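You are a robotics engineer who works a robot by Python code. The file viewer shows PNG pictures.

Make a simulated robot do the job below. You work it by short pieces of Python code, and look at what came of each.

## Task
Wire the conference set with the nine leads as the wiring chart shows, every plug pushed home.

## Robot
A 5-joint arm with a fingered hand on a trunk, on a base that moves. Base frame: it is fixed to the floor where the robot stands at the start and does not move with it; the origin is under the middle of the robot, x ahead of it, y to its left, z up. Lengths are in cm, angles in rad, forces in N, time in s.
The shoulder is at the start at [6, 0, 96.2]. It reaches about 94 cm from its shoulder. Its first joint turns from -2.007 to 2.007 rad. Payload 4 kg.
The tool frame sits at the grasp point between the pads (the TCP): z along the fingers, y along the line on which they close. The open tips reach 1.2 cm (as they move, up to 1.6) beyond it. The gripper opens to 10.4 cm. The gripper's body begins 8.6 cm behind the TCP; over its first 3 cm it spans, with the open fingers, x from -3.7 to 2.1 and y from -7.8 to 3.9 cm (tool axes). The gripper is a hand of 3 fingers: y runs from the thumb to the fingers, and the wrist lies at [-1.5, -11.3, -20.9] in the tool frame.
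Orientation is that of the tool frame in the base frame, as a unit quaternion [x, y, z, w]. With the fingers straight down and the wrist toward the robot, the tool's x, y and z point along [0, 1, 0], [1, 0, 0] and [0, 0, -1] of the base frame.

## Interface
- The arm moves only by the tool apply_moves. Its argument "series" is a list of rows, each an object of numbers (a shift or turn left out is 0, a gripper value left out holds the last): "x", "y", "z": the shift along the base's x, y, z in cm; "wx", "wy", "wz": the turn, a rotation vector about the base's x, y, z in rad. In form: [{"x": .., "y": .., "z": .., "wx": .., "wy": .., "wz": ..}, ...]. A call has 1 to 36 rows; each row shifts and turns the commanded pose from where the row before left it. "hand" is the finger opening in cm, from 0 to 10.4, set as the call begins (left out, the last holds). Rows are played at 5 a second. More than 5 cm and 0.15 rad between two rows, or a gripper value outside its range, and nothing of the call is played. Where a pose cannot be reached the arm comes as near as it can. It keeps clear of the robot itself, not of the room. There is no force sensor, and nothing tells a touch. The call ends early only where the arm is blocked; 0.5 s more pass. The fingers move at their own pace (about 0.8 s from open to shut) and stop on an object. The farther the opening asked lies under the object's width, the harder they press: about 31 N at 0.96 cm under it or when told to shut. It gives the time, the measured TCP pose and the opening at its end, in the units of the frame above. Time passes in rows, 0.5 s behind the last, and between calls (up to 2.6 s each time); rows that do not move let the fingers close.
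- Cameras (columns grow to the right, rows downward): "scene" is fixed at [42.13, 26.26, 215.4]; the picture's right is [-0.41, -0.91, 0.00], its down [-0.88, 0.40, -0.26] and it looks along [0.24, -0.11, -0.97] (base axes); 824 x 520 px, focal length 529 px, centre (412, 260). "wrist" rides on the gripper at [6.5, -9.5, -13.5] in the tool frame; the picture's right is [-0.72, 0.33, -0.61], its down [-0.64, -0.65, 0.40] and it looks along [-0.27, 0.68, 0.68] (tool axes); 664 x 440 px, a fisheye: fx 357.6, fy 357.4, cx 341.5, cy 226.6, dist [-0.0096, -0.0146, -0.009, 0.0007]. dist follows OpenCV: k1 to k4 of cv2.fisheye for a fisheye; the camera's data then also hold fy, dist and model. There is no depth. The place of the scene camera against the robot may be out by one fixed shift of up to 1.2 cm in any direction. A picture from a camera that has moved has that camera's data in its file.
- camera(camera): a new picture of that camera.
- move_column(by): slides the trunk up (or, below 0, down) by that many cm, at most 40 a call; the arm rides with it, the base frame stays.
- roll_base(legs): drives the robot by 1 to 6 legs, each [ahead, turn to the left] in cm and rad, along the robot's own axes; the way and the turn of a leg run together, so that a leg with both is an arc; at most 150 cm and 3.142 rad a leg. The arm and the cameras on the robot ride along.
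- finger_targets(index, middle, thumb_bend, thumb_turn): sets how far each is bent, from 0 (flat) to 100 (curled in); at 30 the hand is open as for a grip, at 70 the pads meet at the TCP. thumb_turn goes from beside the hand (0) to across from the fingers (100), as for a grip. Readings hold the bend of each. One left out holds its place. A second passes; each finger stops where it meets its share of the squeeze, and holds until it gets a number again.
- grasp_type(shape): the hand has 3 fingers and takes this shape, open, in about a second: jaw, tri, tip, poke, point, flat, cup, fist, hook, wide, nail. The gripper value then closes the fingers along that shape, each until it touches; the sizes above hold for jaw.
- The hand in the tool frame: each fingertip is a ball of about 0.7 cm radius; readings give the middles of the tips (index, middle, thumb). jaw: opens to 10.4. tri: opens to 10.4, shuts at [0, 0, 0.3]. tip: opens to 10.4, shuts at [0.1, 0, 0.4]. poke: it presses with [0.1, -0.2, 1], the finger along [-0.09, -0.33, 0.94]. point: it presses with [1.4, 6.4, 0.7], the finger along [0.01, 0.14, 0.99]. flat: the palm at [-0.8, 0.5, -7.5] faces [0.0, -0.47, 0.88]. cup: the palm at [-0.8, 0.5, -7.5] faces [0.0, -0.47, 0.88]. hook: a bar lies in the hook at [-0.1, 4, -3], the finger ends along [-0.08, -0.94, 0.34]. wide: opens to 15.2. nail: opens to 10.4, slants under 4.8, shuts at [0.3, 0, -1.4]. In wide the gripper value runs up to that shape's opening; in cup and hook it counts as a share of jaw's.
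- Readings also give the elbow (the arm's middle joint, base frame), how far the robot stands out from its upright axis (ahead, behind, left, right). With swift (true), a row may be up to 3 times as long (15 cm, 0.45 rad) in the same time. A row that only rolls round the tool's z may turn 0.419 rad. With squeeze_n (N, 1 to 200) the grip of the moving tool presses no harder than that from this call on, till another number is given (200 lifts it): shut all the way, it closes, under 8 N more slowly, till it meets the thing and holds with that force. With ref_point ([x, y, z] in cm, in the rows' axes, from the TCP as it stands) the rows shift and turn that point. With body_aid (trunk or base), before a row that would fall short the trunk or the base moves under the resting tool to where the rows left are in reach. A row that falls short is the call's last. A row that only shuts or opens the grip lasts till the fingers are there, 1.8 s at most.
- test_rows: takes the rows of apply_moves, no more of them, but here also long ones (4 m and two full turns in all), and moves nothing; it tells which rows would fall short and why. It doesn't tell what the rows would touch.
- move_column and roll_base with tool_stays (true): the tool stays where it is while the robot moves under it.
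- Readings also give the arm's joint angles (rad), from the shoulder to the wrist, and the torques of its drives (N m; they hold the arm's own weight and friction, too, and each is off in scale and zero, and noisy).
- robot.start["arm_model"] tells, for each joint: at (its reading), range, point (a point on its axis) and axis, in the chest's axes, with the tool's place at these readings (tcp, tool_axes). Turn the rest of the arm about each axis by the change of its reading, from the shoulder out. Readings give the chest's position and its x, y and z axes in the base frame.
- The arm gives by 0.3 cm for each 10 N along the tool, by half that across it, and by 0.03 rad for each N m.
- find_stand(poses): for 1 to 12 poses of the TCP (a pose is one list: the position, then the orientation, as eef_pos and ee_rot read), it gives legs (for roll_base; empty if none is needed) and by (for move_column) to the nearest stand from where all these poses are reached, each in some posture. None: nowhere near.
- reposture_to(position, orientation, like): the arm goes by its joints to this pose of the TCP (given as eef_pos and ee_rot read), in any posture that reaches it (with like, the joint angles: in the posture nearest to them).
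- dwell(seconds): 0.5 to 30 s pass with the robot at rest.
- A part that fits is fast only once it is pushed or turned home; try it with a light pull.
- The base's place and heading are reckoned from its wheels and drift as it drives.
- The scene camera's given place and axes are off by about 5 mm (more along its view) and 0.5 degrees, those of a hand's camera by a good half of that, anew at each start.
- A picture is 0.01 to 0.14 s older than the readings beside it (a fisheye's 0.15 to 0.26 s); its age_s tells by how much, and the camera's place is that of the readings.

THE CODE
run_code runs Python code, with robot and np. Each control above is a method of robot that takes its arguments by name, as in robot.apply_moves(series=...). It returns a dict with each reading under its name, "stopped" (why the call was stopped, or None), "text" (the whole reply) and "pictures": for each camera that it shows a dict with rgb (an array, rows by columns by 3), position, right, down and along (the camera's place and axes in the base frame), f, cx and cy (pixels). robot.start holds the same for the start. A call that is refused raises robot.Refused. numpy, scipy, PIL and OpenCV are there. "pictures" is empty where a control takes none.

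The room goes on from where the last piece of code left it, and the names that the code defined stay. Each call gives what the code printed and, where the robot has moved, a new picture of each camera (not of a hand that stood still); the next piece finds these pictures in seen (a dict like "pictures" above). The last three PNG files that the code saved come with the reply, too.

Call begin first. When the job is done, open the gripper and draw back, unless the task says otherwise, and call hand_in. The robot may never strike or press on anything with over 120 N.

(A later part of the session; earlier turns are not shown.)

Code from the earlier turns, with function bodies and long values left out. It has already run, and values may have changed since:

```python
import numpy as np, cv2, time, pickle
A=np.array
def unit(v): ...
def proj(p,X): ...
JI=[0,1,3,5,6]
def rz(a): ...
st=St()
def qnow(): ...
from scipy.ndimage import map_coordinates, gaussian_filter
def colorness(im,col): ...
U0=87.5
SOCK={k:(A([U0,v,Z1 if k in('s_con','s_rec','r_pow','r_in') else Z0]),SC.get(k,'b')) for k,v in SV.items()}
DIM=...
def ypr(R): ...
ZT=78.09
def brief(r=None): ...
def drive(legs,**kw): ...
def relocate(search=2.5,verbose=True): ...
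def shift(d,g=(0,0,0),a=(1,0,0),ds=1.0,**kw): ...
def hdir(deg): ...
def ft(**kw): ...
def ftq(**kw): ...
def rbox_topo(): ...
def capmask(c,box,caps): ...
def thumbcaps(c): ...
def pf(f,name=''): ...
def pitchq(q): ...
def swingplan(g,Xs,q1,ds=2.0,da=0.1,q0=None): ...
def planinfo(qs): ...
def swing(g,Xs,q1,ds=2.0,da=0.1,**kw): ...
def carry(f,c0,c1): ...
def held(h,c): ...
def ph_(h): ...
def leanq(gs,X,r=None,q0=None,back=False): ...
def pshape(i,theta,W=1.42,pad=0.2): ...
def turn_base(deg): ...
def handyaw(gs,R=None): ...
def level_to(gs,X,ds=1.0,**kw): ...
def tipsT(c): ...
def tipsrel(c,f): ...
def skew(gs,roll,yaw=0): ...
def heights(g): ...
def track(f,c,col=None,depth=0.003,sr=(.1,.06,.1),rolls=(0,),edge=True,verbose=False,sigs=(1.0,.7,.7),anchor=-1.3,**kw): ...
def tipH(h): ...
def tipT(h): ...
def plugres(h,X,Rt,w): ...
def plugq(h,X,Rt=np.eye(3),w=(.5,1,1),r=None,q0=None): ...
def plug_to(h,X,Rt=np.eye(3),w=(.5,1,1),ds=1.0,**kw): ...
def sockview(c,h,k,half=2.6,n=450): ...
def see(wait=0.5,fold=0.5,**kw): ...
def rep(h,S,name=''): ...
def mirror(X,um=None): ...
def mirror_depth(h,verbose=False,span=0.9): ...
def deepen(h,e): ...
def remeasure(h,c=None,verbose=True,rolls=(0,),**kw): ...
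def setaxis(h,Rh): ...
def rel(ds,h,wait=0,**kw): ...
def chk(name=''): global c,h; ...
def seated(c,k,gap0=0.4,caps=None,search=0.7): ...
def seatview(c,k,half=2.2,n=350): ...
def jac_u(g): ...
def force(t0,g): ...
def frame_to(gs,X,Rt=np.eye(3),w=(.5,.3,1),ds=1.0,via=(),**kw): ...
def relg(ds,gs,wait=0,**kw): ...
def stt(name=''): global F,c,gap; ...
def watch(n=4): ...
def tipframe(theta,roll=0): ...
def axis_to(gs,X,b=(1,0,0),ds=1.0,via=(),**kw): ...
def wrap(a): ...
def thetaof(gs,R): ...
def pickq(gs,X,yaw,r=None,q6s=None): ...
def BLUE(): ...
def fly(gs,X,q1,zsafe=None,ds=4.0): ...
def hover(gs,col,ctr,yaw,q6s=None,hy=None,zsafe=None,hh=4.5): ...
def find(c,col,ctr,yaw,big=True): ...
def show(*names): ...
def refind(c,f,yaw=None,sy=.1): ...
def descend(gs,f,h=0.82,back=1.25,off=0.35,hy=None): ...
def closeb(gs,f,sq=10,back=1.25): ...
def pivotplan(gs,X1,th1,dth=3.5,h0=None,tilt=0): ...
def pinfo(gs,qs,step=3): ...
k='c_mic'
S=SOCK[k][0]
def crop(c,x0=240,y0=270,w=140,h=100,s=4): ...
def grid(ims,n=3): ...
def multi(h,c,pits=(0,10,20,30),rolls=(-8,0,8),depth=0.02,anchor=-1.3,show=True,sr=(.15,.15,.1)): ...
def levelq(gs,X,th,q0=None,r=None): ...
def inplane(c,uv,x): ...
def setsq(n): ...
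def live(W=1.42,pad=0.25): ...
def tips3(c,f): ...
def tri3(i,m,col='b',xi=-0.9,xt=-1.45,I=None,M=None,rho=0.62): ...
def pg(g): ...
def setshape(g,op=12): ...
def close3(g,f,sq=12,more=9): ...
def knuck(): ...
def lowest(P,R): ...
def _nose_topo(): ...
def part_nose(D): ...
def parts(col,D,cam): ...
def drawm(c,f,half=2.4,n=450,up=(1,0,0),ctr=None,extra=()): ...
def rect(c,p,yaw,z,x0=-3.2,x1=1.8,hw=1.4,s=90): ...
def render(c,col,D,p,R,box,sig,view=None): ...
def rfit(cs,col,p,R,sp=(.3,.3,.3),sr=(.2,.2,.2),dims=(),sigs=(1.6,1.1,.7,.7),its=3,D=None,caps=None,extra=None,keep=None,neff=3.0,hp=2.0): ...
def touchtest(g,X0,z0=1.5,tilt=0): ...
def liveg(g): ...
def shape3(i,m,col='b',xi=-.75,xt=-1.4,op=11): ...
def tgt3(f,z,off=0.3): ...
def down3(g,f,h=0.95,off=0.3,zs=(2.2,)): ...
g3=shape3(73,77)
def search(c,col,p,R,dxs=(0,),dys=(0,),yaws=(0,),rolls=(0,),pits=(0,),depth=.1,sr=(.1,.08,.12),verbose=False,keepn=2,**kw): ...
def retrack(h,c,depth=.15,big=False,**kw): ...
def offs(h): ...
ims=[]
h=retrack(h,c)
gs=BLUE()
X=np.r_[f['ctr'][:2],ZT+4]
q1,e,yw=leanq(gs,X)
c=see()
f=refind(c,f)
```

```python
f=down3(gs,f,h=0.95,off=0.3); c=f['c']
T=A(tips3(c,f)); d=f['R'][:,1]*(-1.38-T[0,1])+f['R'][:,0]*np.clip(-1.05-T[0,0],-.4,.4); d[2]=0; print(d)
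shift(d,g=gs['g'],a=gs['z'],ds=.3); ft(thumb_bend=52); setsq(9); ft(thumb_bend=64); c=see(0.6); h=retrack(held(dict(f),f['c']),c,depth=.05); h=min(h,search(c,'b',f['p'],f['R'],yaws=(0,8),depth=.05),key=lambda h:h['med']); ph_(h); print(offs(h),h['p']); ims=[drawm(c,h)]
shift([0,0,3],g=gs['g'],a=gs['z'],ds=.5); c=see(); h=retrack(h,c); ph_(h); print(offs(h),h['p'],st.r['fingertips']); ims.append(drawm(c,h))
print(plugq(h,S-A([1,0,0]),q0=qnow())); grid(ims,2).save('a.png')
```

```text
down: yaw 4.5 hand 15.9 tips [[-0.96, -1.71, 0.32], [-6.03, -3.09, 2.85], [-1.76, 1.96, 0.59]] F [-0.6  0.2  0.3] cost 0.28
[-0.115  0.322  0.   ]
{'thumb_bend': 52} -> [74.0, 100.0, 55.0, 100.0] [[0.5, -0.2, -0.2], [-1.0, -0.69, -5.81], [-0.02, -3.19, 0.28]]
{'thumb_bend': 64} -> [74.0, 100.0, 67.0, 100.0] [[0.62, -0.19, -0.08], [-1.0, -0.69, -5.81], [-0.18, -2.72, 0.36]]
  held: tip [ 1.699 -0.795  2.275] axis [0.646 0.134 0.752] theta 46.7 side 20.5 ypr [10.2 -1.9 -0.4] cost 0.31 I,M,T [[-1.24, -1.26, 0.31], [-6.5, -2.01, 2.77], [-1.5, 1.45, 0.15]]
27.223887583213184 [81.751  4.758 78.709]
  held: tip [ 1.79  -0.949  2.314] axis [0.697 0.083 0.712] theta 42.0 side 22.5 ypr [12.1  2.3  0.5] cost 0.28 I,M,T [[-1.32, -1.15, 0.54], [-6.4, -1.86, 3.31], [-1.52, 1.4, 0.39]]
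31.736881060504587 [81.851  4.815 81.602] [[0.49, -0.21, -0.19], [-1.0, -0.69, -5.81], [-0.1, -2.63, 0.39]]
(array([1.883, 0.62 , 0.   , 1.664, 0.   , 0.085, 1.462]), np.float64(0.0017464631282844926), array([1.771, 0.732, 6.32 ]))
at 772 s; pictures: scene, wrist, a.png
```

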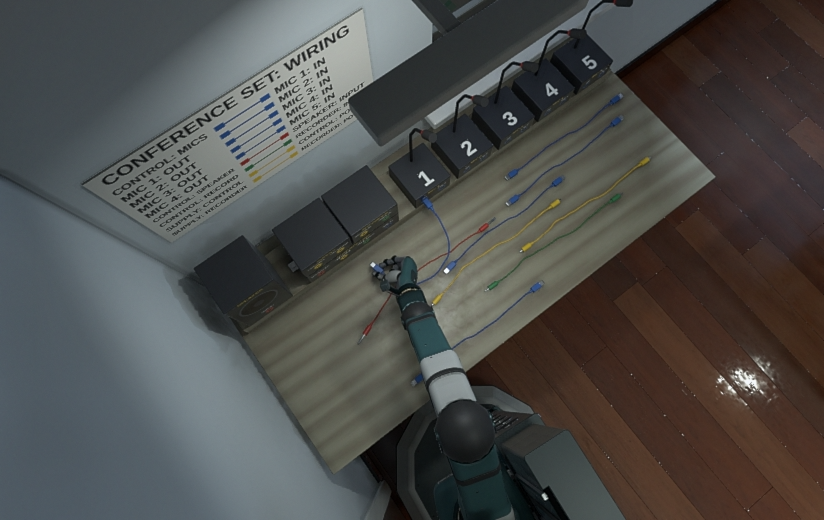

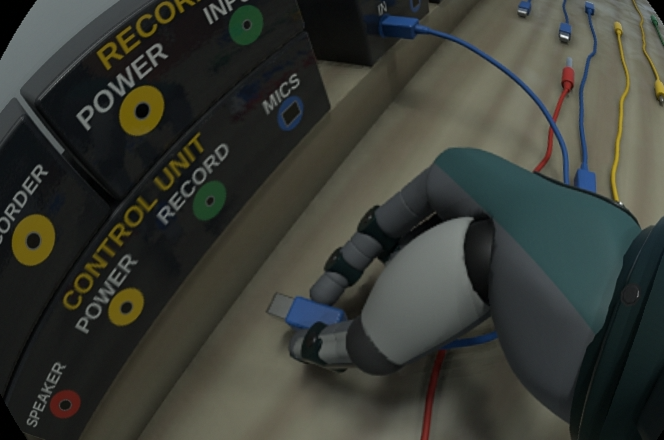

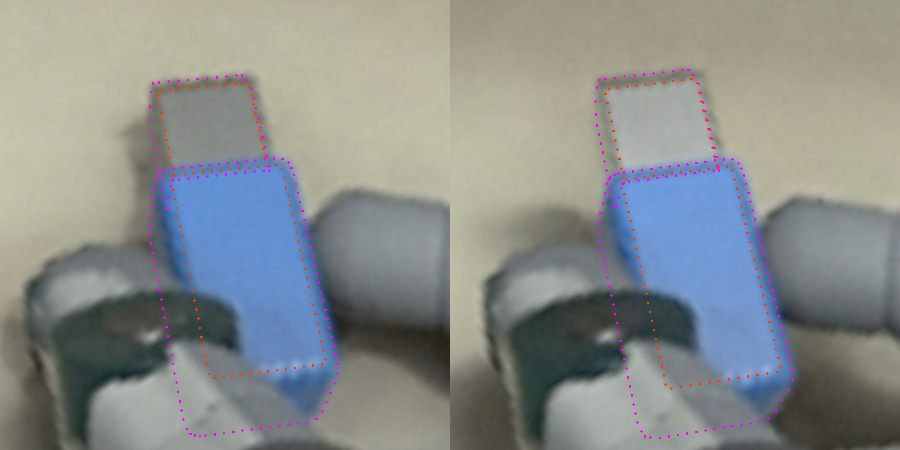

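```python
W=(1,2,.9); print(plugq(h,S-A([2,0,0]),w=W,q0=qnow()))
q1=plugq(h,S-A([2.2,0,0]),w=W,q0=qnow())[0]; swing(tipH(h),[A([83.5,2,84.5]),S-A([2.2,0,0])],q1,ds=.8); c=see(); h=retrack(h,c); ph_(h); print(offs(h)); rep(h,S); ims=[drawm(c,h,half=3.2,ctr=tipT(h),extra=[S])]
plug_to(h,S-A([.7,0,0]),w=W,ds=.5); c=see(); h=retrack(h,c); ph_(h); rep(h,S); print(mirror_depth(h,True)); ims.append(drawm(c,h,half=3.2,ctr=tipT(h),extra=[S]))
grid(ims,2).save('a.png'); show('mirror')
```

```text
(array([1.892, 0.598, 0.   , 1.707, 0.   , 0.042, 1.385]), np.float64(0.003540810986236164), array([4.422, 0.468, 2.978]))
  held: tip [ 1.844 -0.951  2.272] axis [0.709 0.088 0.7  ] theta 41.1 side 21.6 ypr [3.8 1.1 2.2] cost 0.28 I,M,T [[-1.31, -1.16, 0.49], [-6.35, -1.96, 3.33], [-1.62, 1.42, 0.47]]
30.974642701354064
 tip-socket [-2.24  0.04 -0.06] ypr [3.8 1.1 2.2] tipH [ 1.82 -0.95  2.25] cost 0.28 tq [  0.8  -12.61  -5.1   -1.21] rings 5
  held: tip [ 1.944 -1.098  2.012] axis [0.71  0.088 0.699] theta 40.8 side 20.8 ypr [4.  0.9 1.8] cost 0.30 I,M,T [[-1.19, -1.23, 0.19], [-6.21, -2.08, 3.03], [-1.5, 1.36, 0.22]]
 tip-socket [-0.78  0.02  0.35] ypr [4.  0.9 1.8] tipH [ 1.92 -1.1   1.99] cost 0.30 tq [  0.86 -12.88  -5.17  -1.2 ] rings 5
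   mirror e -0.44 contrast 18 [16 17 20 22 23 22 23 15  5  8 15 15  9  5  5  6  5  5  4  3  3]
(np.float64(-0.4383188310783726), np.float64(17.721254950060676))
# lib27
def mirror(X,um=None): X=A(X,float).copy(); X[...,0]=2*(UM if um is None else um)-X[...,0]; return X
at 778 s; pictures: scene, wrist, a.png
```

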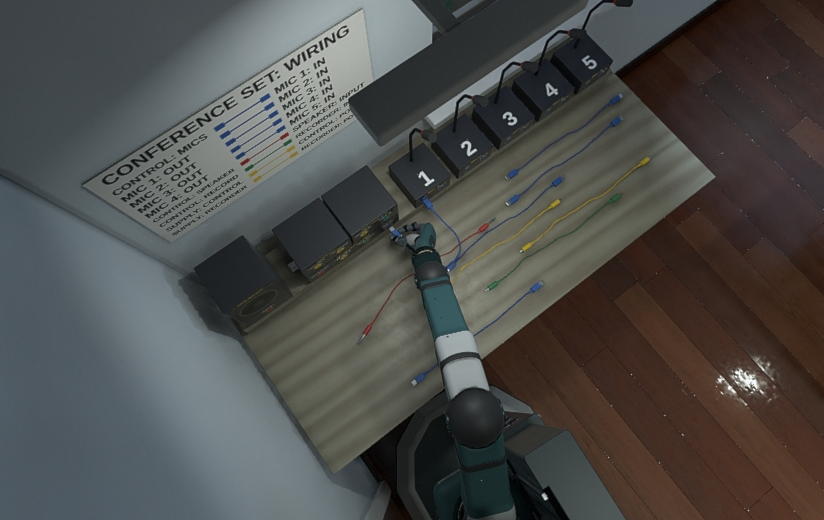

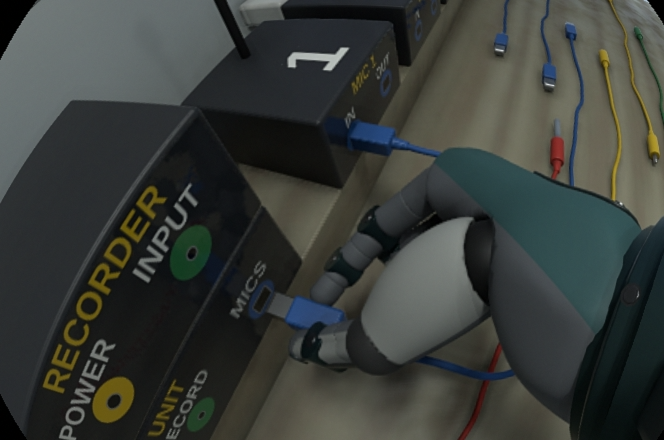

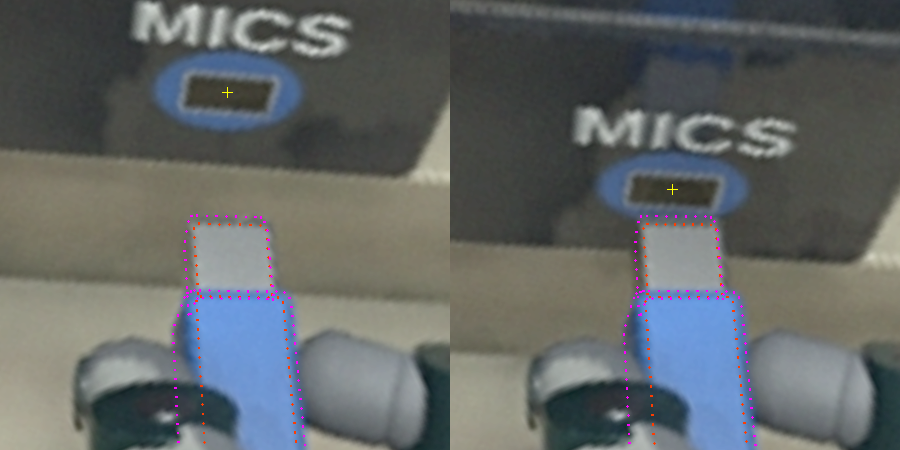

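```python
src='''
def mirror_depth(h,verbose=False,span=0.9):
    """shift along the sight line that puts the mirrored metal/body junction where it is seen"""
    c=h['c']; D=h['D']; col=h['col']; p,R=h['p'],h['R']; w=unit(p-c['position'])
    up=R[:,2] if col=='b' else unit(-w+R[:,0]*(w@R[:,0]))
    lat=np.cross(up,R[:,0]); top_=D['ht'] if col=='b' else D['rp']
    es=np.arange(-1.5,1.51,0.03); ys=np.linspace(-.35,.35,9) if col=='b' else np.linspace(-.06,.06,3)
    X=p+es[:,None,None]*w+up*top_+ys[None,:,None]*lat
    uv=proj(c,mirror(X)).astype(np.float32); V=cv2.remap(c['rgb'].astype(np.float32),uv[...,0],uv[...,1],cv2.INTER_LINEAR)
    C=gaussian_filter(colorness(V,col).mean(1),1.0); n=np.searchsorted(es,span+.2); Cm=np.r_[np.maximum.accumulate(C[:n][::-1])[::-1],np.minimum(C[n:],C[n-1])]
    g=np.r_[np.zeros(6),Cm[:-12]-Cm[12:],np.zeros(6)]; g[np.abs(es)>span]=0
    ks=[k for k in range(1,len(g)-1) if g[k]>=.55*g.max() and g[k]>=g[k-1] and g[k]>=g[k+1]]; k=ks[-1] if ks else g.argmax()
    hi=Cm[max(0,k-8)]; lo=Cm[min(k+9,len(C)-1)]; m=(hi+lo)/2; j=max(1,k-8)
    while j<len(C)-1 and Cm[j]>m: j+=1
    e=np.interp(m,[Cm[j],Cm[j-1]],[es[j],es[j-1]])
    if verbose: print('   mirror e %.2f contrast %.0f'%(e,hi-lo),np.round(C[::4]).astype(int))
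    return e,hi-lo
def fixed(h,c,sr=(.03,.02,.06),depth=.003):
    """refit with the depth kept"""
    p,R=carry(h,h['c'],c); w=unit(p-c['position']); d0=(p-c['position'])@w
    return held(rfit([c],h['col'],p,R,sr=sr,sigs=(1.1,.7,.7),extra=lambda p_,R_:[((p_-c['position'])@w-d0)/depth]),c)
def mirrored(h,c=None,verbose=False,gain=1.0,**kw):
    if c is not None: h=fixed(h,c,**kw)
    e,con=mirror_depth(h,verbose)
    if con>=6: h=fixed(deepen(h,e*gain),h['c'],**kw)
    h['e']=e; h['con']=con; return h
def sv(c,h,S,half=2.8,n=450): return drawm(c,h,half=half,n=n,ctr=(tipT(h)+S)/2+A([.3,0,0]),extra=[S])
'''
open('lib43.py','w').write(src); exec(src)
h=mirrored(h,verbose=True); rep(h,S); ph_(h)
plug_to(h,S-A([.4,0,0]),w=W,ds=.3); c=see(); h=mirrored(h,c,True); rep(h,S); sv(c,h,S).save('a.png')
```

```text
mirror e 0.24 contrast 11 [16 17 19 20 22 23 23 22 22 12  5  7 12 17 14  9  5  5  5  6  5  5  4  4  3  3]
 tip-socket [-0.67 -0.01  0.14] ypr [4.2 1.3 1.8] tipH [ 1.86 -0.99  2.19] cost 0.30 tq [  0.86 -12.88  -5.17  -1.2 ] rings 5
  held: tip [ 1.881 -0.992  2.212] axis [0.714 0.082 0.696] theta 40.3 side 20.9 ypr [4.2 1.3 1.8] cost 0.30 I,M,T [[-1.29, -1.18, 0.42], [-6.31, -2.0, 3.29], [-1.59, 1.41, 0.44]]
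   mirror e -0.06 contrast 15 [21 22 22 23 23 14  5  6 12 19 21 19 13  8  6  5  6  6  5  4  3  3  3  5 17 33]
 tip-socket [-0.44  0.03  0.07] ypr [4.4 1.9 2.6] tipH [ 1.91 -1.04  2.12] cost 0.31 tq [  0.83 -12.89  -5.23  -1.17] rings 4
at 779 s; pictures: scene, wrist, a.png
```

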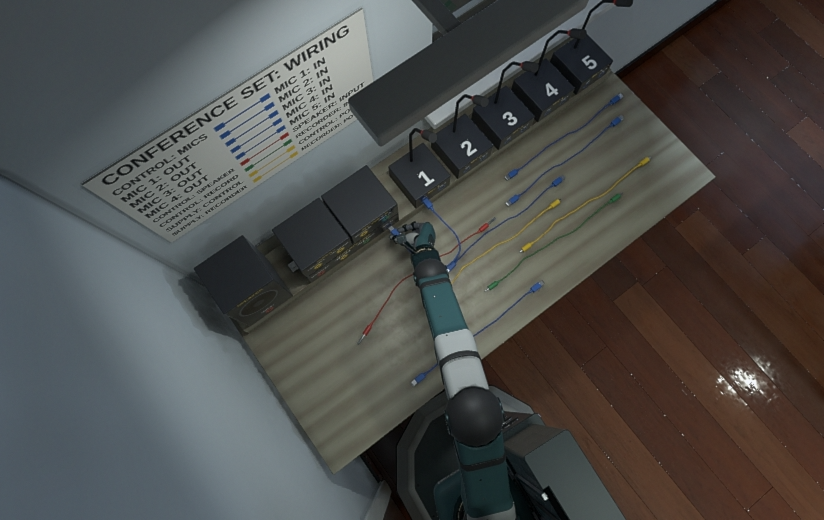

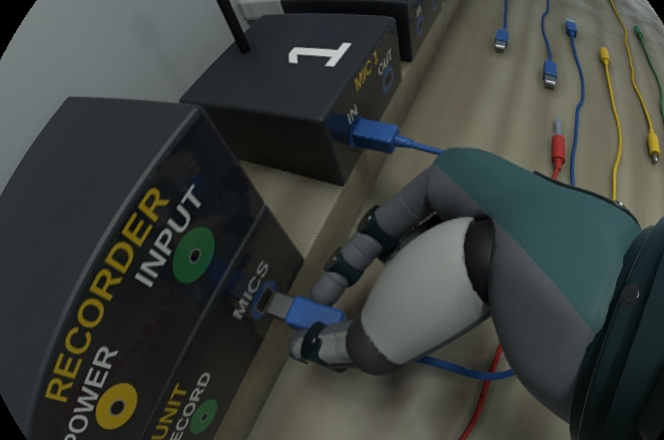

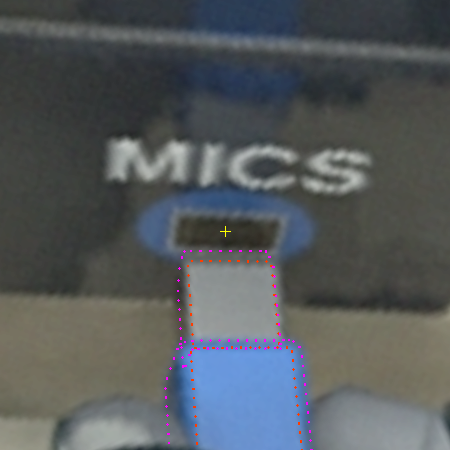

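```python
d=S-tipT(h); rel([[0.12,d[1]-0.02,d[2]],[0.1,0,0]],h); c=see(); t0=tq(); h=fixed(h,c); rep(h,S); ims=[sv(c,h,S,n=400)]
for j in range(7):
    rel([[0.16,0,0]],h); c=see(); F=force(t0,tipH(h)); hh=fixed(h,c,sr=(.03,.02,.08)); gp=seated(c,k,U0-hh['p'][0],search=.4)[0]
    print(j,'cmd',np.round(c['P']+c['R']@tipH(h)-S,2),'tip',np.round(tipT(hh)-S,2),np.round(ypr(hh['R']),1),'gap %.2f'%gp,'F',np.round(F,1),'cost %.2f'%hh['med']); ims.append(sv(c,hh,S,n=400))
    if F[0]>5 or np.linalg.norm(tipH(hh)-tipH(h))>0.3: break
grid(ims[-4:],4).save('a.png')
```

```text
tip-socket [-0.26  0.01  0.04] ypr [4.4 0.8 3.1] tipH [ 1.88 -1.04  2.14] cost 0.29 tq [  0.91 -13.02  -5.25  -1.19] rings 3
0 cmd [-0.08  0.02 -0.  ] tip [-0.05  0.04  0.09] [5.1 4.4 3.1] gap 1.38 F [-0.1  0.1  0.2] cost 0.34
1 cmd [ 0.   -0.05 -0.03] tip [ 0.02 -0.03  0.04] [5.  3.5 3.5] gap 1.32 F [-0.   0.2  0.3] cost 0.35
2 cmd [ 0.17 -0.01 -0.01] tip [ 0.14  0.   -0.03] [4.3 0.  3.2] gap 1.15 F [0.5 0.3 0.3] cost 0.26
3 cmd [ 0.3  -0.01  0.11] tip [0.23 0.05 0.13] [5.6 3.3 2.7] gap 1.06 F [ 2.9  0.1 -0.4] cost 0.32
4 cmd [ 0.48 -0.03  0.17] tip [0.33 0.11 0.21] [7.8 5.6 3.1] gap 1.00 F [ 1.7  0.5 -0.2] cost 0.39
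5 cmd [0.56 0.   0.16] tip [0.38 0.12 0.18] [7.6 5.4 2.9] gap 0.96 F [ 2.7  1.5 -0.1] cost 0.34
6 cmd [ 0.8  -0.04  0.03] tip [0.68 0.15 0.12] [9.4 7.  0.7] gap 0.94 F [ 2.9  1.3 -0.1] cost 0.71
at 788 s; pictures: scene, wrist, a.png
```

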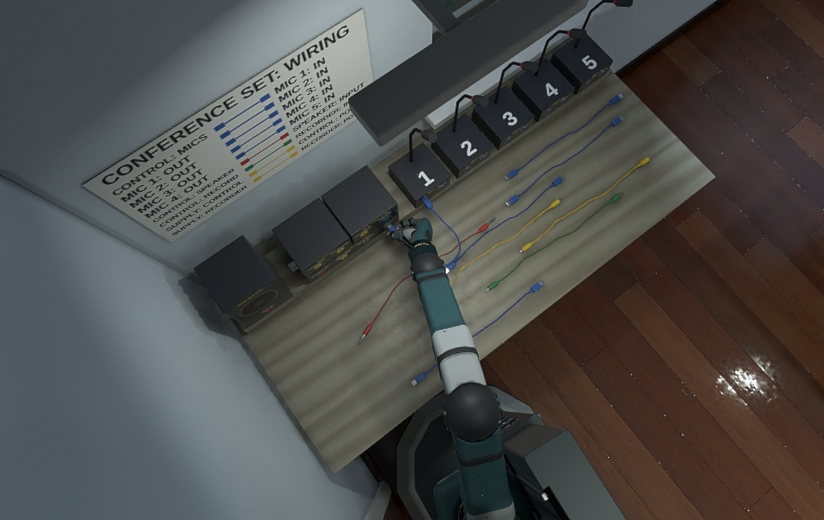

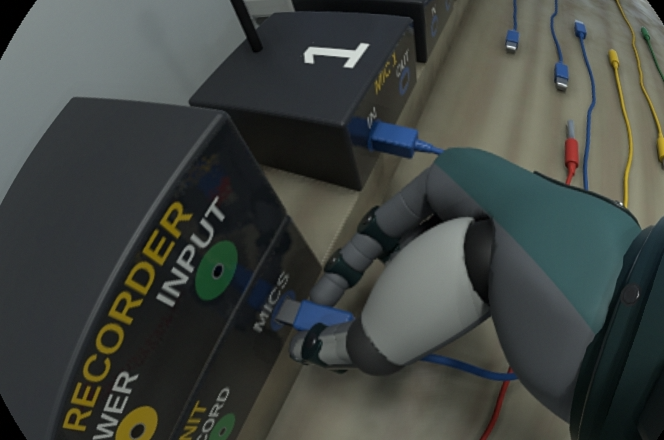

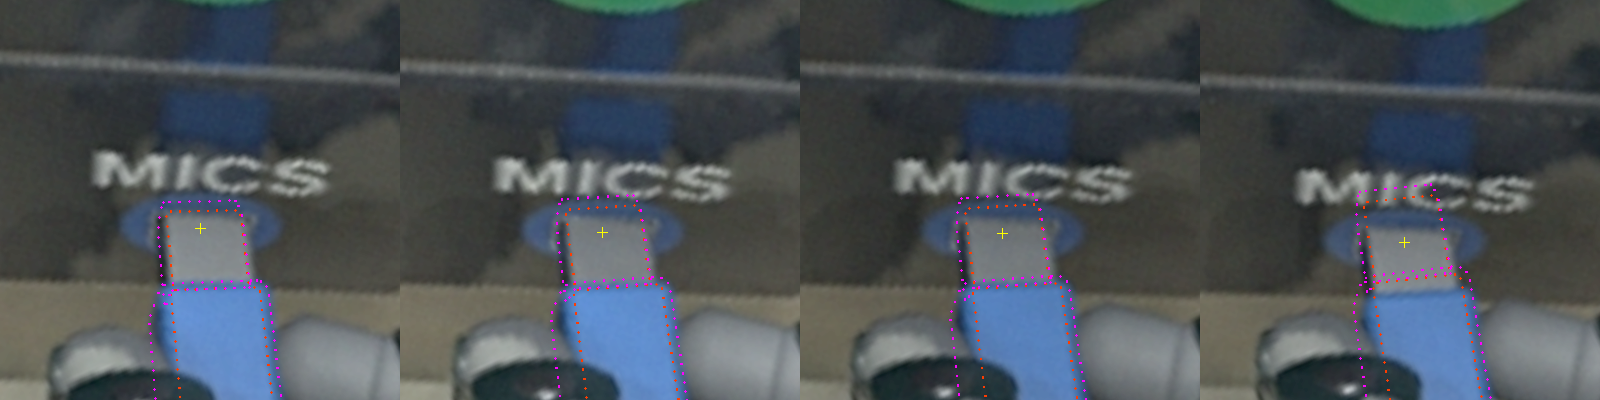

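```python
src='''
def insock(c,k,gap,R,sr=(.06,.1,.1),sg=.04,caps=None,sigs=(1.1,.7,.7)):
    """pose of a plug whose pin passes through the socket's mouth"""
    S,col=SOCK[k]; D=DIM[col]; p=S-R[:,0]*gap
    hw=(D['ht'] if col=='b' else D['rp'])
    def keep(c,box):
        x0,y0,w,h=box; yy,xx=np.mgrid[y0:y0+h,x0:x0+w]; a=proj(c,S+A([-.12,0,hw*.9])); t=proj(c,S+A([-.12,.3,hw*.9]))-a; n=unit(A([t[1],-t[0]]))
        n=n*np.sign((proj(c,S+A([-2,0,0]))-a)@n); return (xx-a[0])*n[0]+(yy-a[1])*n[1]>0
    def ex(p_,R_):
        X=p_+R_[:,0]*(U0-p_[0])/R_[0,0]; return (X-S)[1:]/sg
    h=held(rfit([c],col,p,R,sp=(.3,.3,.3),sr=sr,sigs=sigs,extra=ex,keep=keep,caps=caps),c); h['gap']=(U0-h['p'][0])/h['R'][0,0]; return h
def srep(name,h,F=None): print(name,'gap %.2f'%h['gap'],'ypr',np.round(ypr(h['R']),1),'cost %.2f'%h['med'],'I,T',tipsrel(h['c'],h),'' if F is None else np.round(F,1))
'''
open('lib44.py','w').write(src); exec(src)
ims=[]
for cc,g0 in zip(st.log[-5:],(1.15,1.06,1,.96,.94)):
    hi=insock(cc,k,g0,hh['R']@rz(-.05)); srep('',hi); ims.append(sv(cc,hi,S,n=400))
grid(ims[-3:],3).save('a.png')
```

```text
gap 1.14 ypr [4.8 2.5 2.8] cost 0.25 I,T [[-1.24, -1.21, 0.35], [-1.5, 1.38, 0.4]] 
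 gap 1.01 ypr [5.9 3.6 2.7] cost 0.26 I,T [[-1.32, -1.09, 0.55], [-1.47, 1.4, 0.6]] 
 gap 0.97 ypr [7.  1.8 3.4] cost 0.27 I,T [[-1.22, -1.09, 0.55], [-1.32, 1.4, 0.57]] 
 gap 1.02 ypr [ 6.  -2.6  1.9] cost 0.23 I,T [[-1.1, -1.13, 0.34], [-1.26, 1.36, 0.41]] 
 gap 0.98 ypr [ 7.3 -2.1  1.1] cost 0.35 I,T [[-0.92, -1.15, 0.24], [-0.97, 1.42, 0.2]]
at 788 s; pictures: a.png
```

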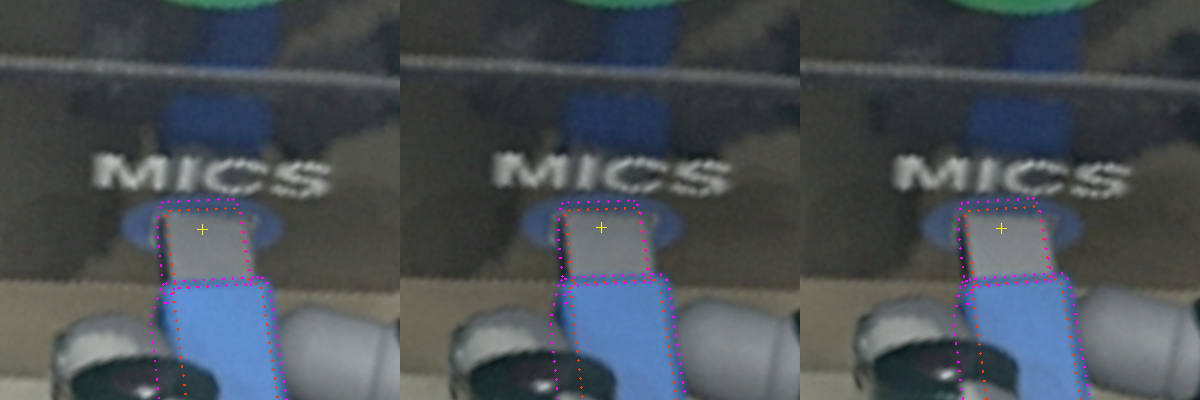

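```python
ims=[]
def step(d,name='',wig=None):
    global c,hi,F
    rel(d,h); c=see(); F=force(t0,tipH(h)); hi=insock(c,k,hi['gap'],hi['R']); srep(name,hi,F); ims.append(sv(c,hi,S,n=400))
step([[0,.15,0],[0,.15,0]],'left')
step([[0.05,0,.12],[0,0,-.24],[0.05,0,.12]],'wig z')
step([[0.05,.15,0],[0,0,0]],'left')
print(st.r['fingertips'],st.r['bend']); grid(ims,3).save('a.png')
```

```text
left gap 1.04 ypr [ 6.3 -3.3  1.8] cost 0.20 I,T [[-0.62, -1.25, 0.23], [-0.96, 1.35, 0.24]] [0.8 0.2 0.2]
wig z gap 1.08 ypr [ 4.7 -5.9 -0.4] cost 0.22 I,T [[-0.42, -1.24, 0.12], [-0.83, 1.35, 0.21]] [1.9 1.2 0.5]
left gap 1.09 ypr [-0.4 -8.  -2.6] cost 0.40 I,T [[-0.42, -1.19, 0.2], [-0.85, 1.54, 0.18]] [2.2 2.5 0.6]
[[0.58, -0.16, -0.22], [-1.0, -0.69, -5.81], [-0.17, -2.71, 0.52]] [74.0, 100.0, 67.0, 100.0]
at 792 s; pictures: scene, wrist, a.png
```

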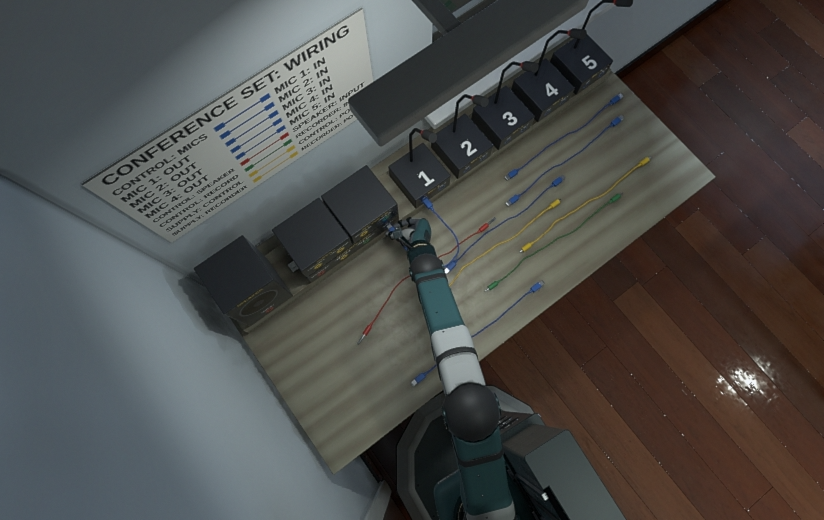

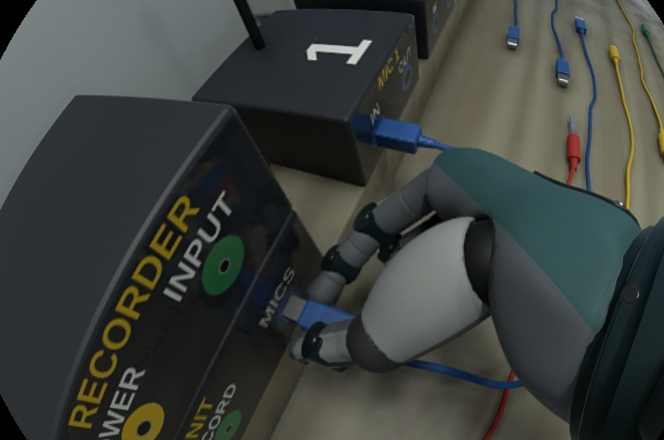

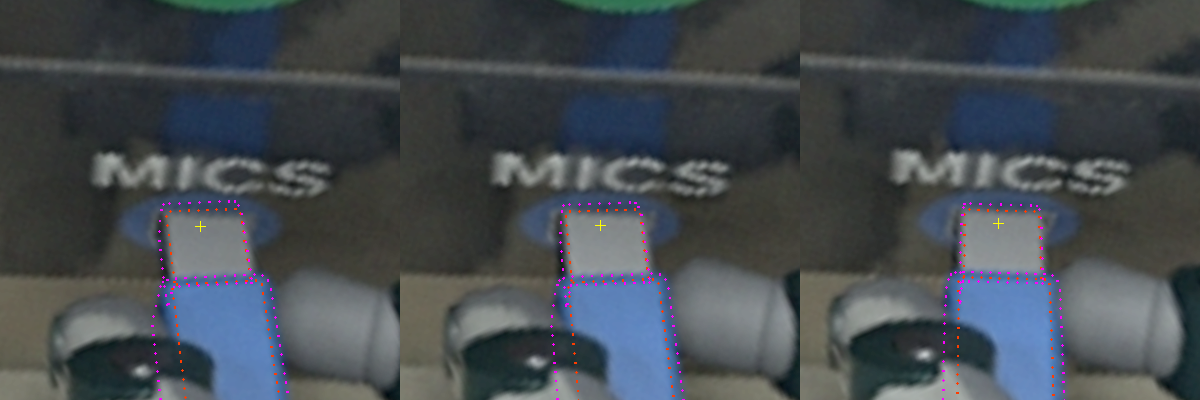

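```python
rel([[-0.3,-.15,0],[-0.3,-.15,0],[-.5,0,0],[-.8,0,0],[-.8,0,0]],h); c=see(); h=search(c,'b',*carry(hi,hi['c'],c),dxs=(0,.3),yaws=(0,6),pits=(0,8)); ph_(h); ims=[drawm(c,h)]
X=A([80,4.5,ZT+3]); q1,e,yw=leanq(gs,X); swing(gs['g'],[A([81,2,ZT+6]),X],q1,ds=1); shift([0,0,-2.02],g=gs['g'],a=gs['z'],ds=.4); c=see(); h=retrack(h,c); ph_(h); print(tipsT(c)[:,2]-ZT); ims.append(drawm(c,h))
setsq(200); ftq(thumb_bend=46); shift([0,-.3,0],g=gs['g'],a=gs['z']); shift([0,0,1.3],g=gs['g'],a=gs['z'],ds=.5); c=see(); f=dict(h); f['yaw']=ypr(h['R'])[0]; f=refind(c,f); pf(f); ims.append(drawm(c,f)); grid(ims,3).save('a.png')
```

```text
held: tip [ 1.617 -0.904  1.665] axis [0.805 0.034 0.593] theta 30.6 side 13.8 ypr [ 3.7  8.4 -6. ] cost 0.61 I,M,T [[-0.66, -1.17, 0.22], [-5.22, -2.37, 3.81], [-0.98, 1.47, 0.49]]
  held: tip [ 1.386 -0.964  1.965] axis [0.684 0.044 0.728] theta 40.1 side 19.5 ypr [14.5  1.6 -5.7] cost 0.39 I,M,T [[-0.74, -1.05, 0.43], [-5.97, -1.88, 3.11], [-0.81, 1.44, 0.48]]
[0.995 3.593 0.79 ]
 front [80.641  4.417 78.695] ypr [15.3 -0.2  0. ] n 1452 cost 0.66 sd [0.005 0.007 0.002] [0.2 0.2 0.5]
at 803 s; pictures: scene, wrist, a.png
```

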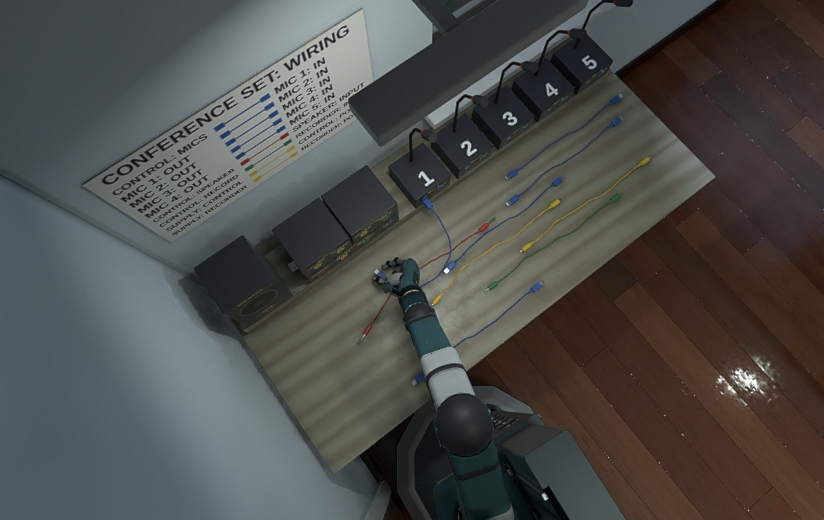

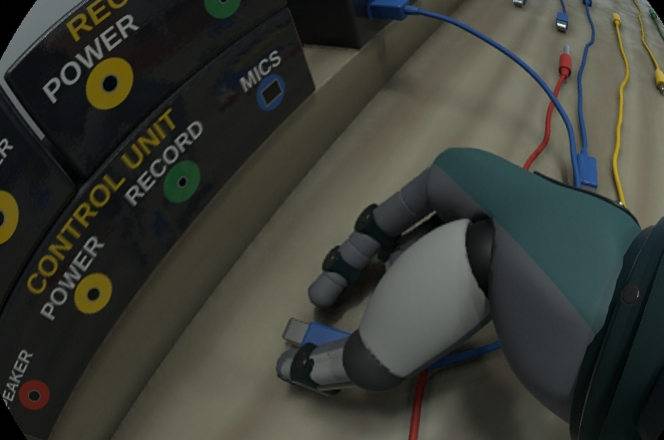

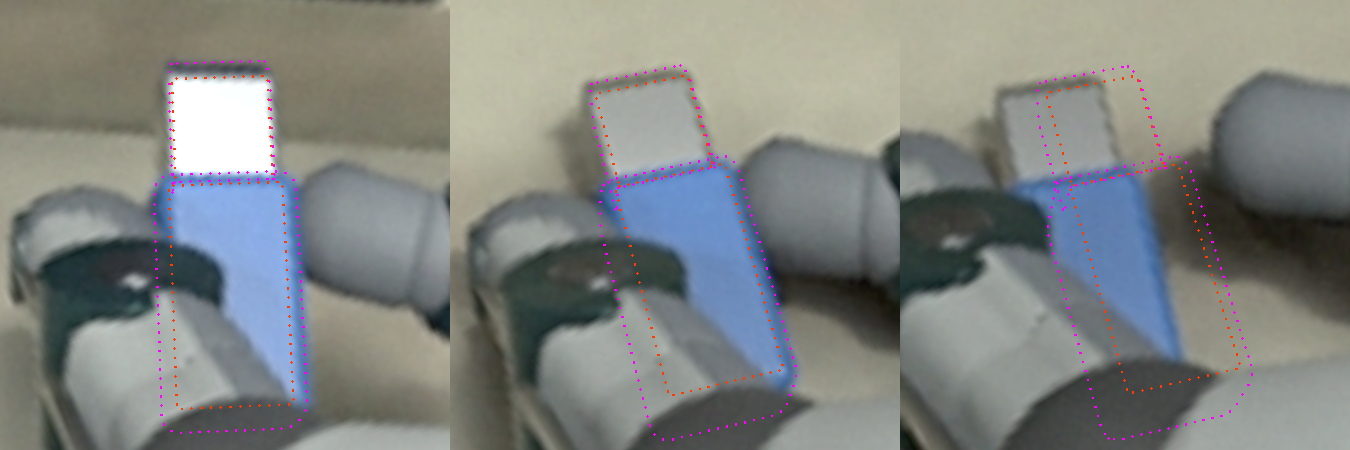

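```python
src='''
def refind(c,f,yaw=None,sy=.1,thr=.38):
    col=f['col']; yw=f['yaw'] if yaw is None else yaw; p=f['p'].copy(); p[2]=ZT+0.605; kw=dict(sp=(.3,.3,.002),sr=(.004,.004,sy))
    g=rfit([c],col,p,rz(np.radians(yw)),sigs=(1.6,1.1,.7,.7),**kw)
    if g['med']>thr:
        out=[]
        for a,b,y in [(a,b,0) for a in(-.5,0,.5) for b in(-.5,0,.5) if a or b]+[(0,0,12),(0,0,-12)]:
            try: out.append(rfit([c],col,p+hdir(yw)*a+hdir(yw+90)*b,rz(np.radians(yw+y)),sigs=(1.6,1.1),sp=(.3,.3,.002),sr=(.004,.004,.15)))
            except Exception: pass
        for o in sorted(out,key=lambda h:h['med'])[:2]:
            g=min(g,rfit([c],col,o['p'],rz(np.radians(ypr(o['R'])[0])),sigs=(1.1,.7,.7),sp=(.3,.3,.002),sr=(.004,.004,.15)),key=lambda h:h['med'])
    held(g,c); g['yaw']=ypr(g['R'])[0]; g['ctr']=g['p']-g['R'][:,0]*1.27; return g
'''
open('lib45.py','w').write(src); exec(src)
f=refind(c,f); pf(f); ft(index=72); ft(index=75)
f['p']=f['p']; f=down3(gs,f,h=0.95,off=0.3); c=f['c']
T=A(tips3(c,f)); d=f['R'][:,1]*(-1.38-T[0,1])+f['R'][:,0]*np.clip(-1.35-T[0,0],-.4,.4); d[2]=0; print(d)
shift(d,g=gs['g'],a=gs['z'],ds=.3); ft(thumb_bend=52); ims=[]; h=None
for sq,tb in((12,66),(16,72),(22,72)):
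    setsq(sq); ft(thumb_bend=tb); c=see(0.6); h=search(c,'b',f['p'],f['R'],yaws=(0,5),depth=.05) if h is None else retrack(h,c,depth=.05); print(st.r['bend'],st.r['fingertips']); ph_(h); ims.append(drawm(c,h))
grid(ims,3).save('a.png')
```

```text
front [80.521  4.921 78.695] ypr [12.4 -0.3  0.1] n 1215 cost 0.32 sd [0.004 0.005 0.002] [0.2 0.2 0.3]
{'index': 72} -> [72.0, 100.0, 52.0, 100.0] [[0.52, 0.23, 0.23], [-1.0, -0.69, -5.81], [0.05, -3.87, 0.34]]
{'index': 75} -> [75.0, 100.0, 53.0, 100.0] [[0.49, -0.41, -0.28], [-1.0, -0.69, -5.81], [0.05, -3.87, 0.34]]
down: yaw 12.3 hand 15.6 tips [[-1.29, -1.55, 0.3], [-6.4, -2.4, 2.77], [-1.41, 1.98, 0.53]] F [-1.1  0.3  0.8] cost 0.18
[-0.095  0.153  0.   ]
{'thumb_bend': 52} -> [75.0, 100.0, 55.0, 100.0] [[0.49, -0.41, -0.28], [-1.0, -0.69, -5.81], [-0.05, -3.35, 0.42]]
{'thumb_bend': 66} -> [75.0, 100.0, 68.0, 100.0] [[0.49, -0.41, -0.28], [-1.0, -0.69, -5.81], [-0.28, -2.57, 0.47]]
[75.0, 100.0, 68.0, 100.0] [[0.5, -0.32, -0.3], [-1.0, -0.69, -5.81], [-0.17, -2.5, 0.53]]
  held: tip [ 1.727 -1.218  2.341] axis [0.65  0.022 0.76 ] theta 41.5 side 20.6 ypr [16.1 -0.6 -6. ] cost 0.30 I,M,T [[-1.48, -1.18, 0.37], [-6.65, -1.86, 2.73], [-1.33, 1.24, 0.21]]
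{'thumb_bend': 72} -> [74.0, 100.0, 70.0, 100.0] [[0.47, -0.22, -0.28], [-0.95, -0.76, -5.74], [-0.25, -2.28, 0.39]]
[74.0, 100.0, 69.0, 100.0] [[0.59, -0.22, -0.3], [-0.97, -0.67, -5.67], [-0.19, -2.33, 0.48]]
  held: tip [ 1.671 -1.275  2.337] axis [ 0.629 -0.035  0.777] theta 40.3 side 22.1 ypr [19.6 -1.1 -7. ] cost 0.38 I,M,T [[-1.46, -1.2, 0.38], [-6.6, -1.47, 2.62], [-1.27, 1.16, 0.19]]
{'thumb_bend': 72} -> [74.0, 100.0, 68.0, 100.0] [[0.61, -0.2, -0.32], [-0.97, -0.67, -5.67], [-0.18, -2.26, 0.39]]
[74.0, 100.0, 68.0, 100.0] [[0.61, -0.2, -0.32], [-0.97, -0.67, -5.67], [-0.18, -2.26, 0.39]]
  held: tip [ 1.716 -1.257  2.332] axis [ 0.631 -0.056  0.774] theta 39.1 side 22.1 ypr [20.7 -0.7 -7.8] cost 0.43 I,M,T [[-1.5, -1.16, 0.38], [-6.62, -1.34, 2.66], [-1.34, 1.15, 0.24]]
at 817 s; pictures: scene, wrist, a.png
```

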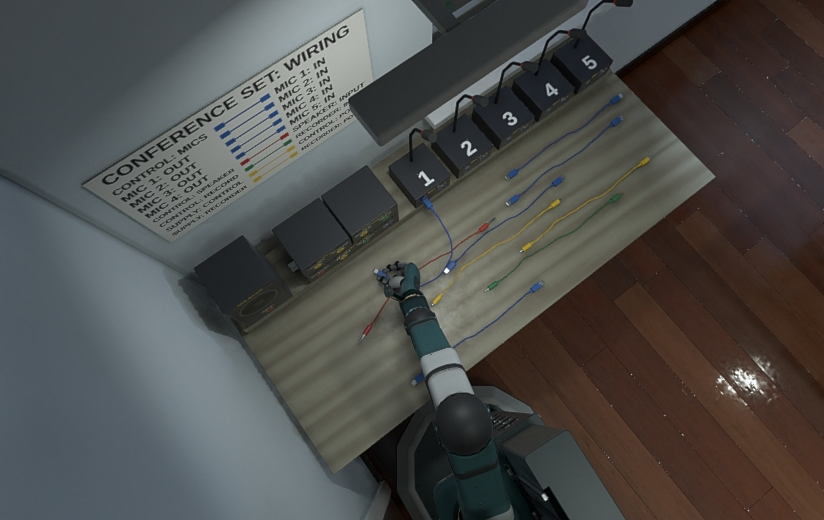

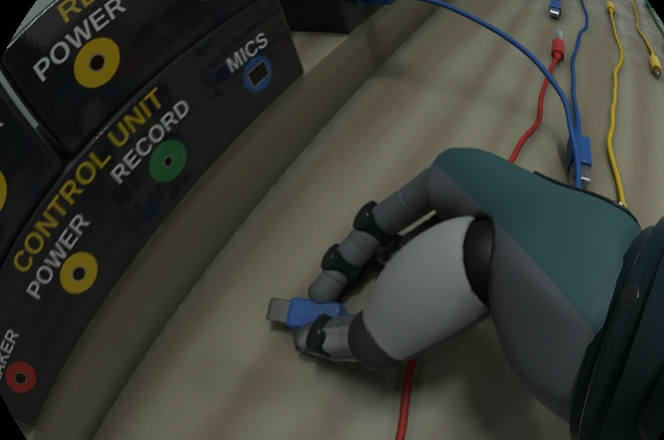

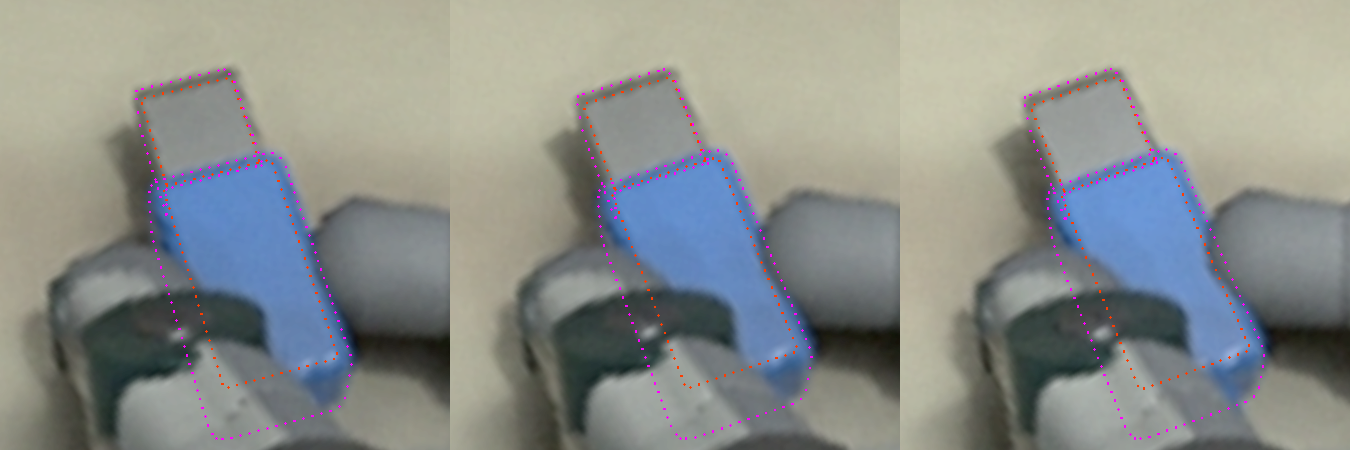

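```python
src='''
_thumbcaps0=globals().get('_thumbcaps0',thumbcaps)
def thumbcaps(c):
    P,R=c['P'],c['R']; T=A(c['r']['fingertips'],float)
    return _thumbcaps0(c)+[(P+R@T[0],P+R@(T[0]+A([0,1.2,-.7])),0.74)]
'''
open('lib46.py','w').write(src); exec(src)
shift([0,0,3],g=gs['g'],a=gs['z'],ds=.5); c=see(); h=retrack(h,c,depth=.08); ph_(h); print(offs(h),h['p'],st.r['fingertips']); ims=[drawm(c,h)]
print(plugq(h,S-A([2,0,0]),w=W,q0=qnow()))
q1=plugq(h,S-A([2.2,0,0]),w=W,q0=qnow())[0]; swing(tipH(h),[A([83.5,2,84.5]),S-A([2.2,0,0])],q1,ds=.8); c=see(); h=fixed(h,c,sr=(.1,.08,.1)); ph_(h); print(offs(h)); rep(h,S); ims.append(sv(c,h,S))
plug_to(h,S-A([.5,0,0]),w=W,ds=.5); c=see(); h=mirrored(h,c,True); ph_(h); rep(h,S); ims.append(sv(c,h,S))
grid(ims,3).save('a.png')
```

```text
held: tip [ 0.912 -0.861  2.293] axis [0.221 0.182 0.958] theta 70.3 side 21.7 ypr [ 14.  -29.6  -6.1] cost 0.63 I,M,T [[-0.99, -1.13, -0.06], [-6.71, -1.57, -0.57], [-1.4, 0.6, -1.48]]
22.958000278338275 [80.255  4.465 81.524] [[0.65, -0.21, -0.17], [-0.97, -0.67, -5.67], [-1.23, -1.45, 0.08]]
(array([ 1.876,  0.726,  0.   ,  1.91 ,  0.   , -0.747,  1.732]), np.float64(0.0005792071711974011), array([-0.721, -0.015, -0.15 ]))
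  held: tip [ 0.469 -0.601  2.157] axis [0.004 0.285 0.958] theta 85.0 side 19.8 ypr [ -2.9 -14.1   1.9] cost 0.65 I,M,T [[-0.81, -1.05, -0.05], [-6.22, -1.79, -1.86], [-0.93, 0.31, -1.9]]
19.90580783732985
 tip-socket [-2.38 -0.12 -0.55] ypr [ -2.9 -14.1   1.9] tipH [ 0.47 -0.61  2.12] cost 0.65 tq [  0.79 -12.38  -3.81  -1.41] rings 4
   mirror e 0.57 contrast 46 [ 4  3  3  3  3  3  3  3  3  4  7 17 30 42 49 51 46 32 15  6  4  3  3  2  0  0]
  held: tip [-0.238 -0.202  2.429] axis [-0.196  0.348  0.917] theta 100.5 side 16.7 ypr [ -4.6 -12.   10.6] cost 0.72 I,M,T [[-1.25, -0.93, 0.35], [-6.14, -2.33, -2.35], [-0.98, -0.0, -1.65]]
 tip-socket [-0.07 -0.09 -0.73] ypr [ -4.6 -12.   10.6] tipH [-0.23 -0.21  2.4 ] cost 0.72 tq [  0.87 -13.65  -3.45  -1.46] rings 4
at 830 s; pictures: scene, wrist, a.png
```

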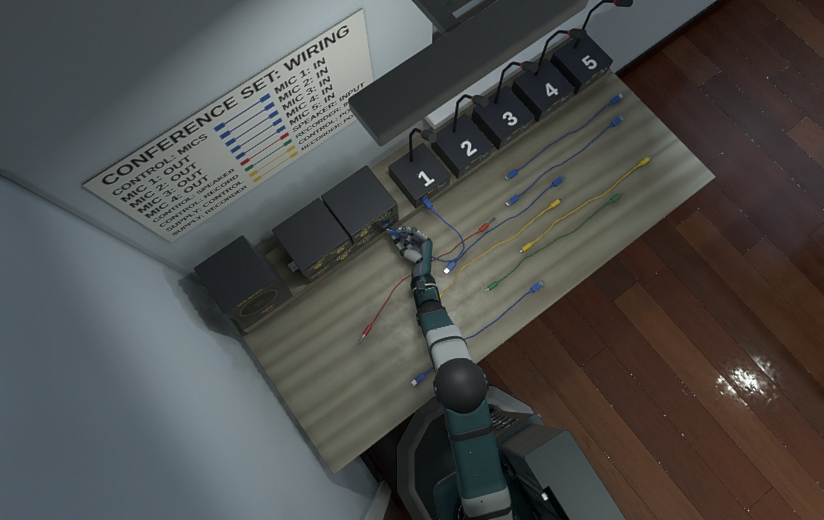

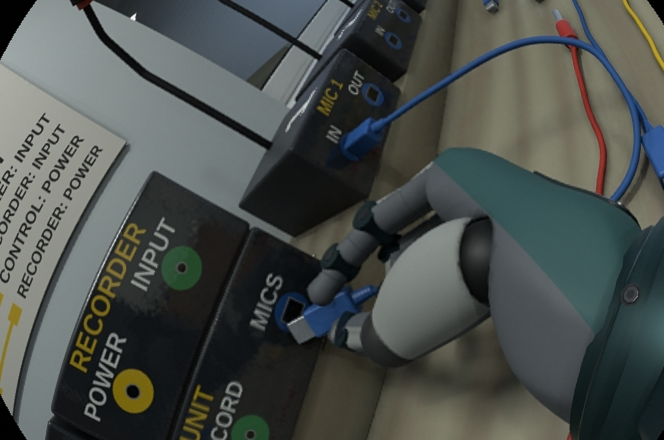

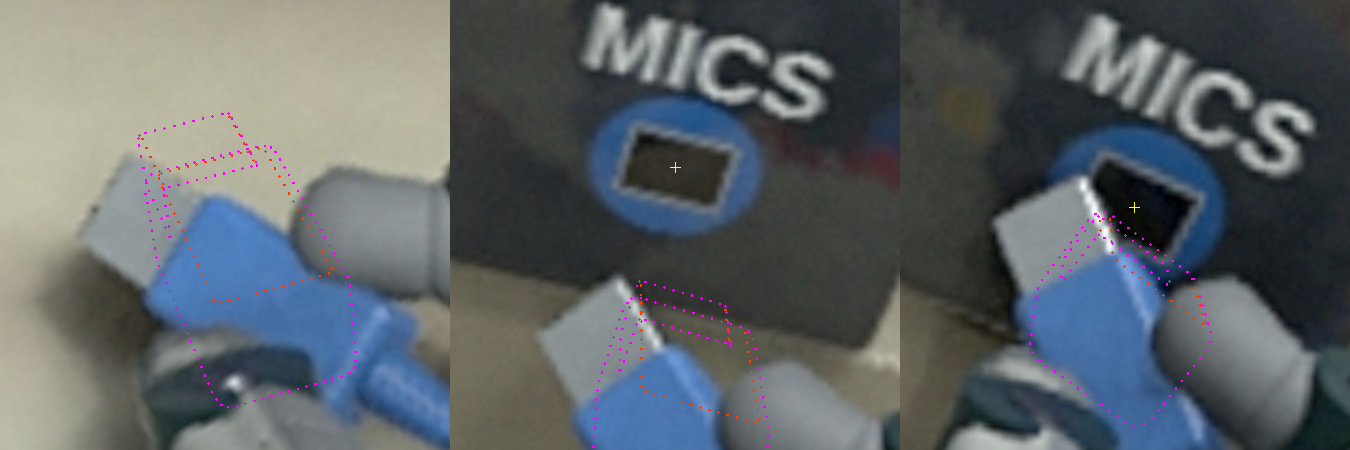

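```python
print(st.r['fingertips'],np.round(tipsT(c),2))
shift([-4,0,0.3],g=gs['g'],a=gs['d'],ds=.8)
X=A([80,4.5,ZT+3]); q1,e,yw=leanq(gs,X); swing(gs['g'],[A([80,1,ZT+6]),X],q1,ds=1); shift([0,0,-1.4],g=gs['g'],a=gs['z'],ds=.4); c=see(); ims=[crop(c)]
setsq(200); ft(thumb_bend=63); c=see(); ims.append(crop(c)); print(st.r['fingertips'])
grid(ims,2).save('a.png')
```

```text
[[0.65, -0.21, -0.17], [-0.97, -0.67, -5.67], [-1.4, -1.04, 0.0]] [[84.93 -4.95 85.36]
 [79.5  -5.4  83.54]
 [84.92 -3.66 83.56]]
{'thumb_bend': 63} -> [69.0, 100.0, 64.0, 100.0] [[0.4, 1.04, 0.28], [-0.97, -0.67, -5.67], [0.01, -1.72, 0.31]]
[[0.4, 1.04, 0.28], [-0.97, -0.67, -5.67], [0.02, -1.65, 0.25]]
at 839 s; pictures: scene, wrist, a.png
```

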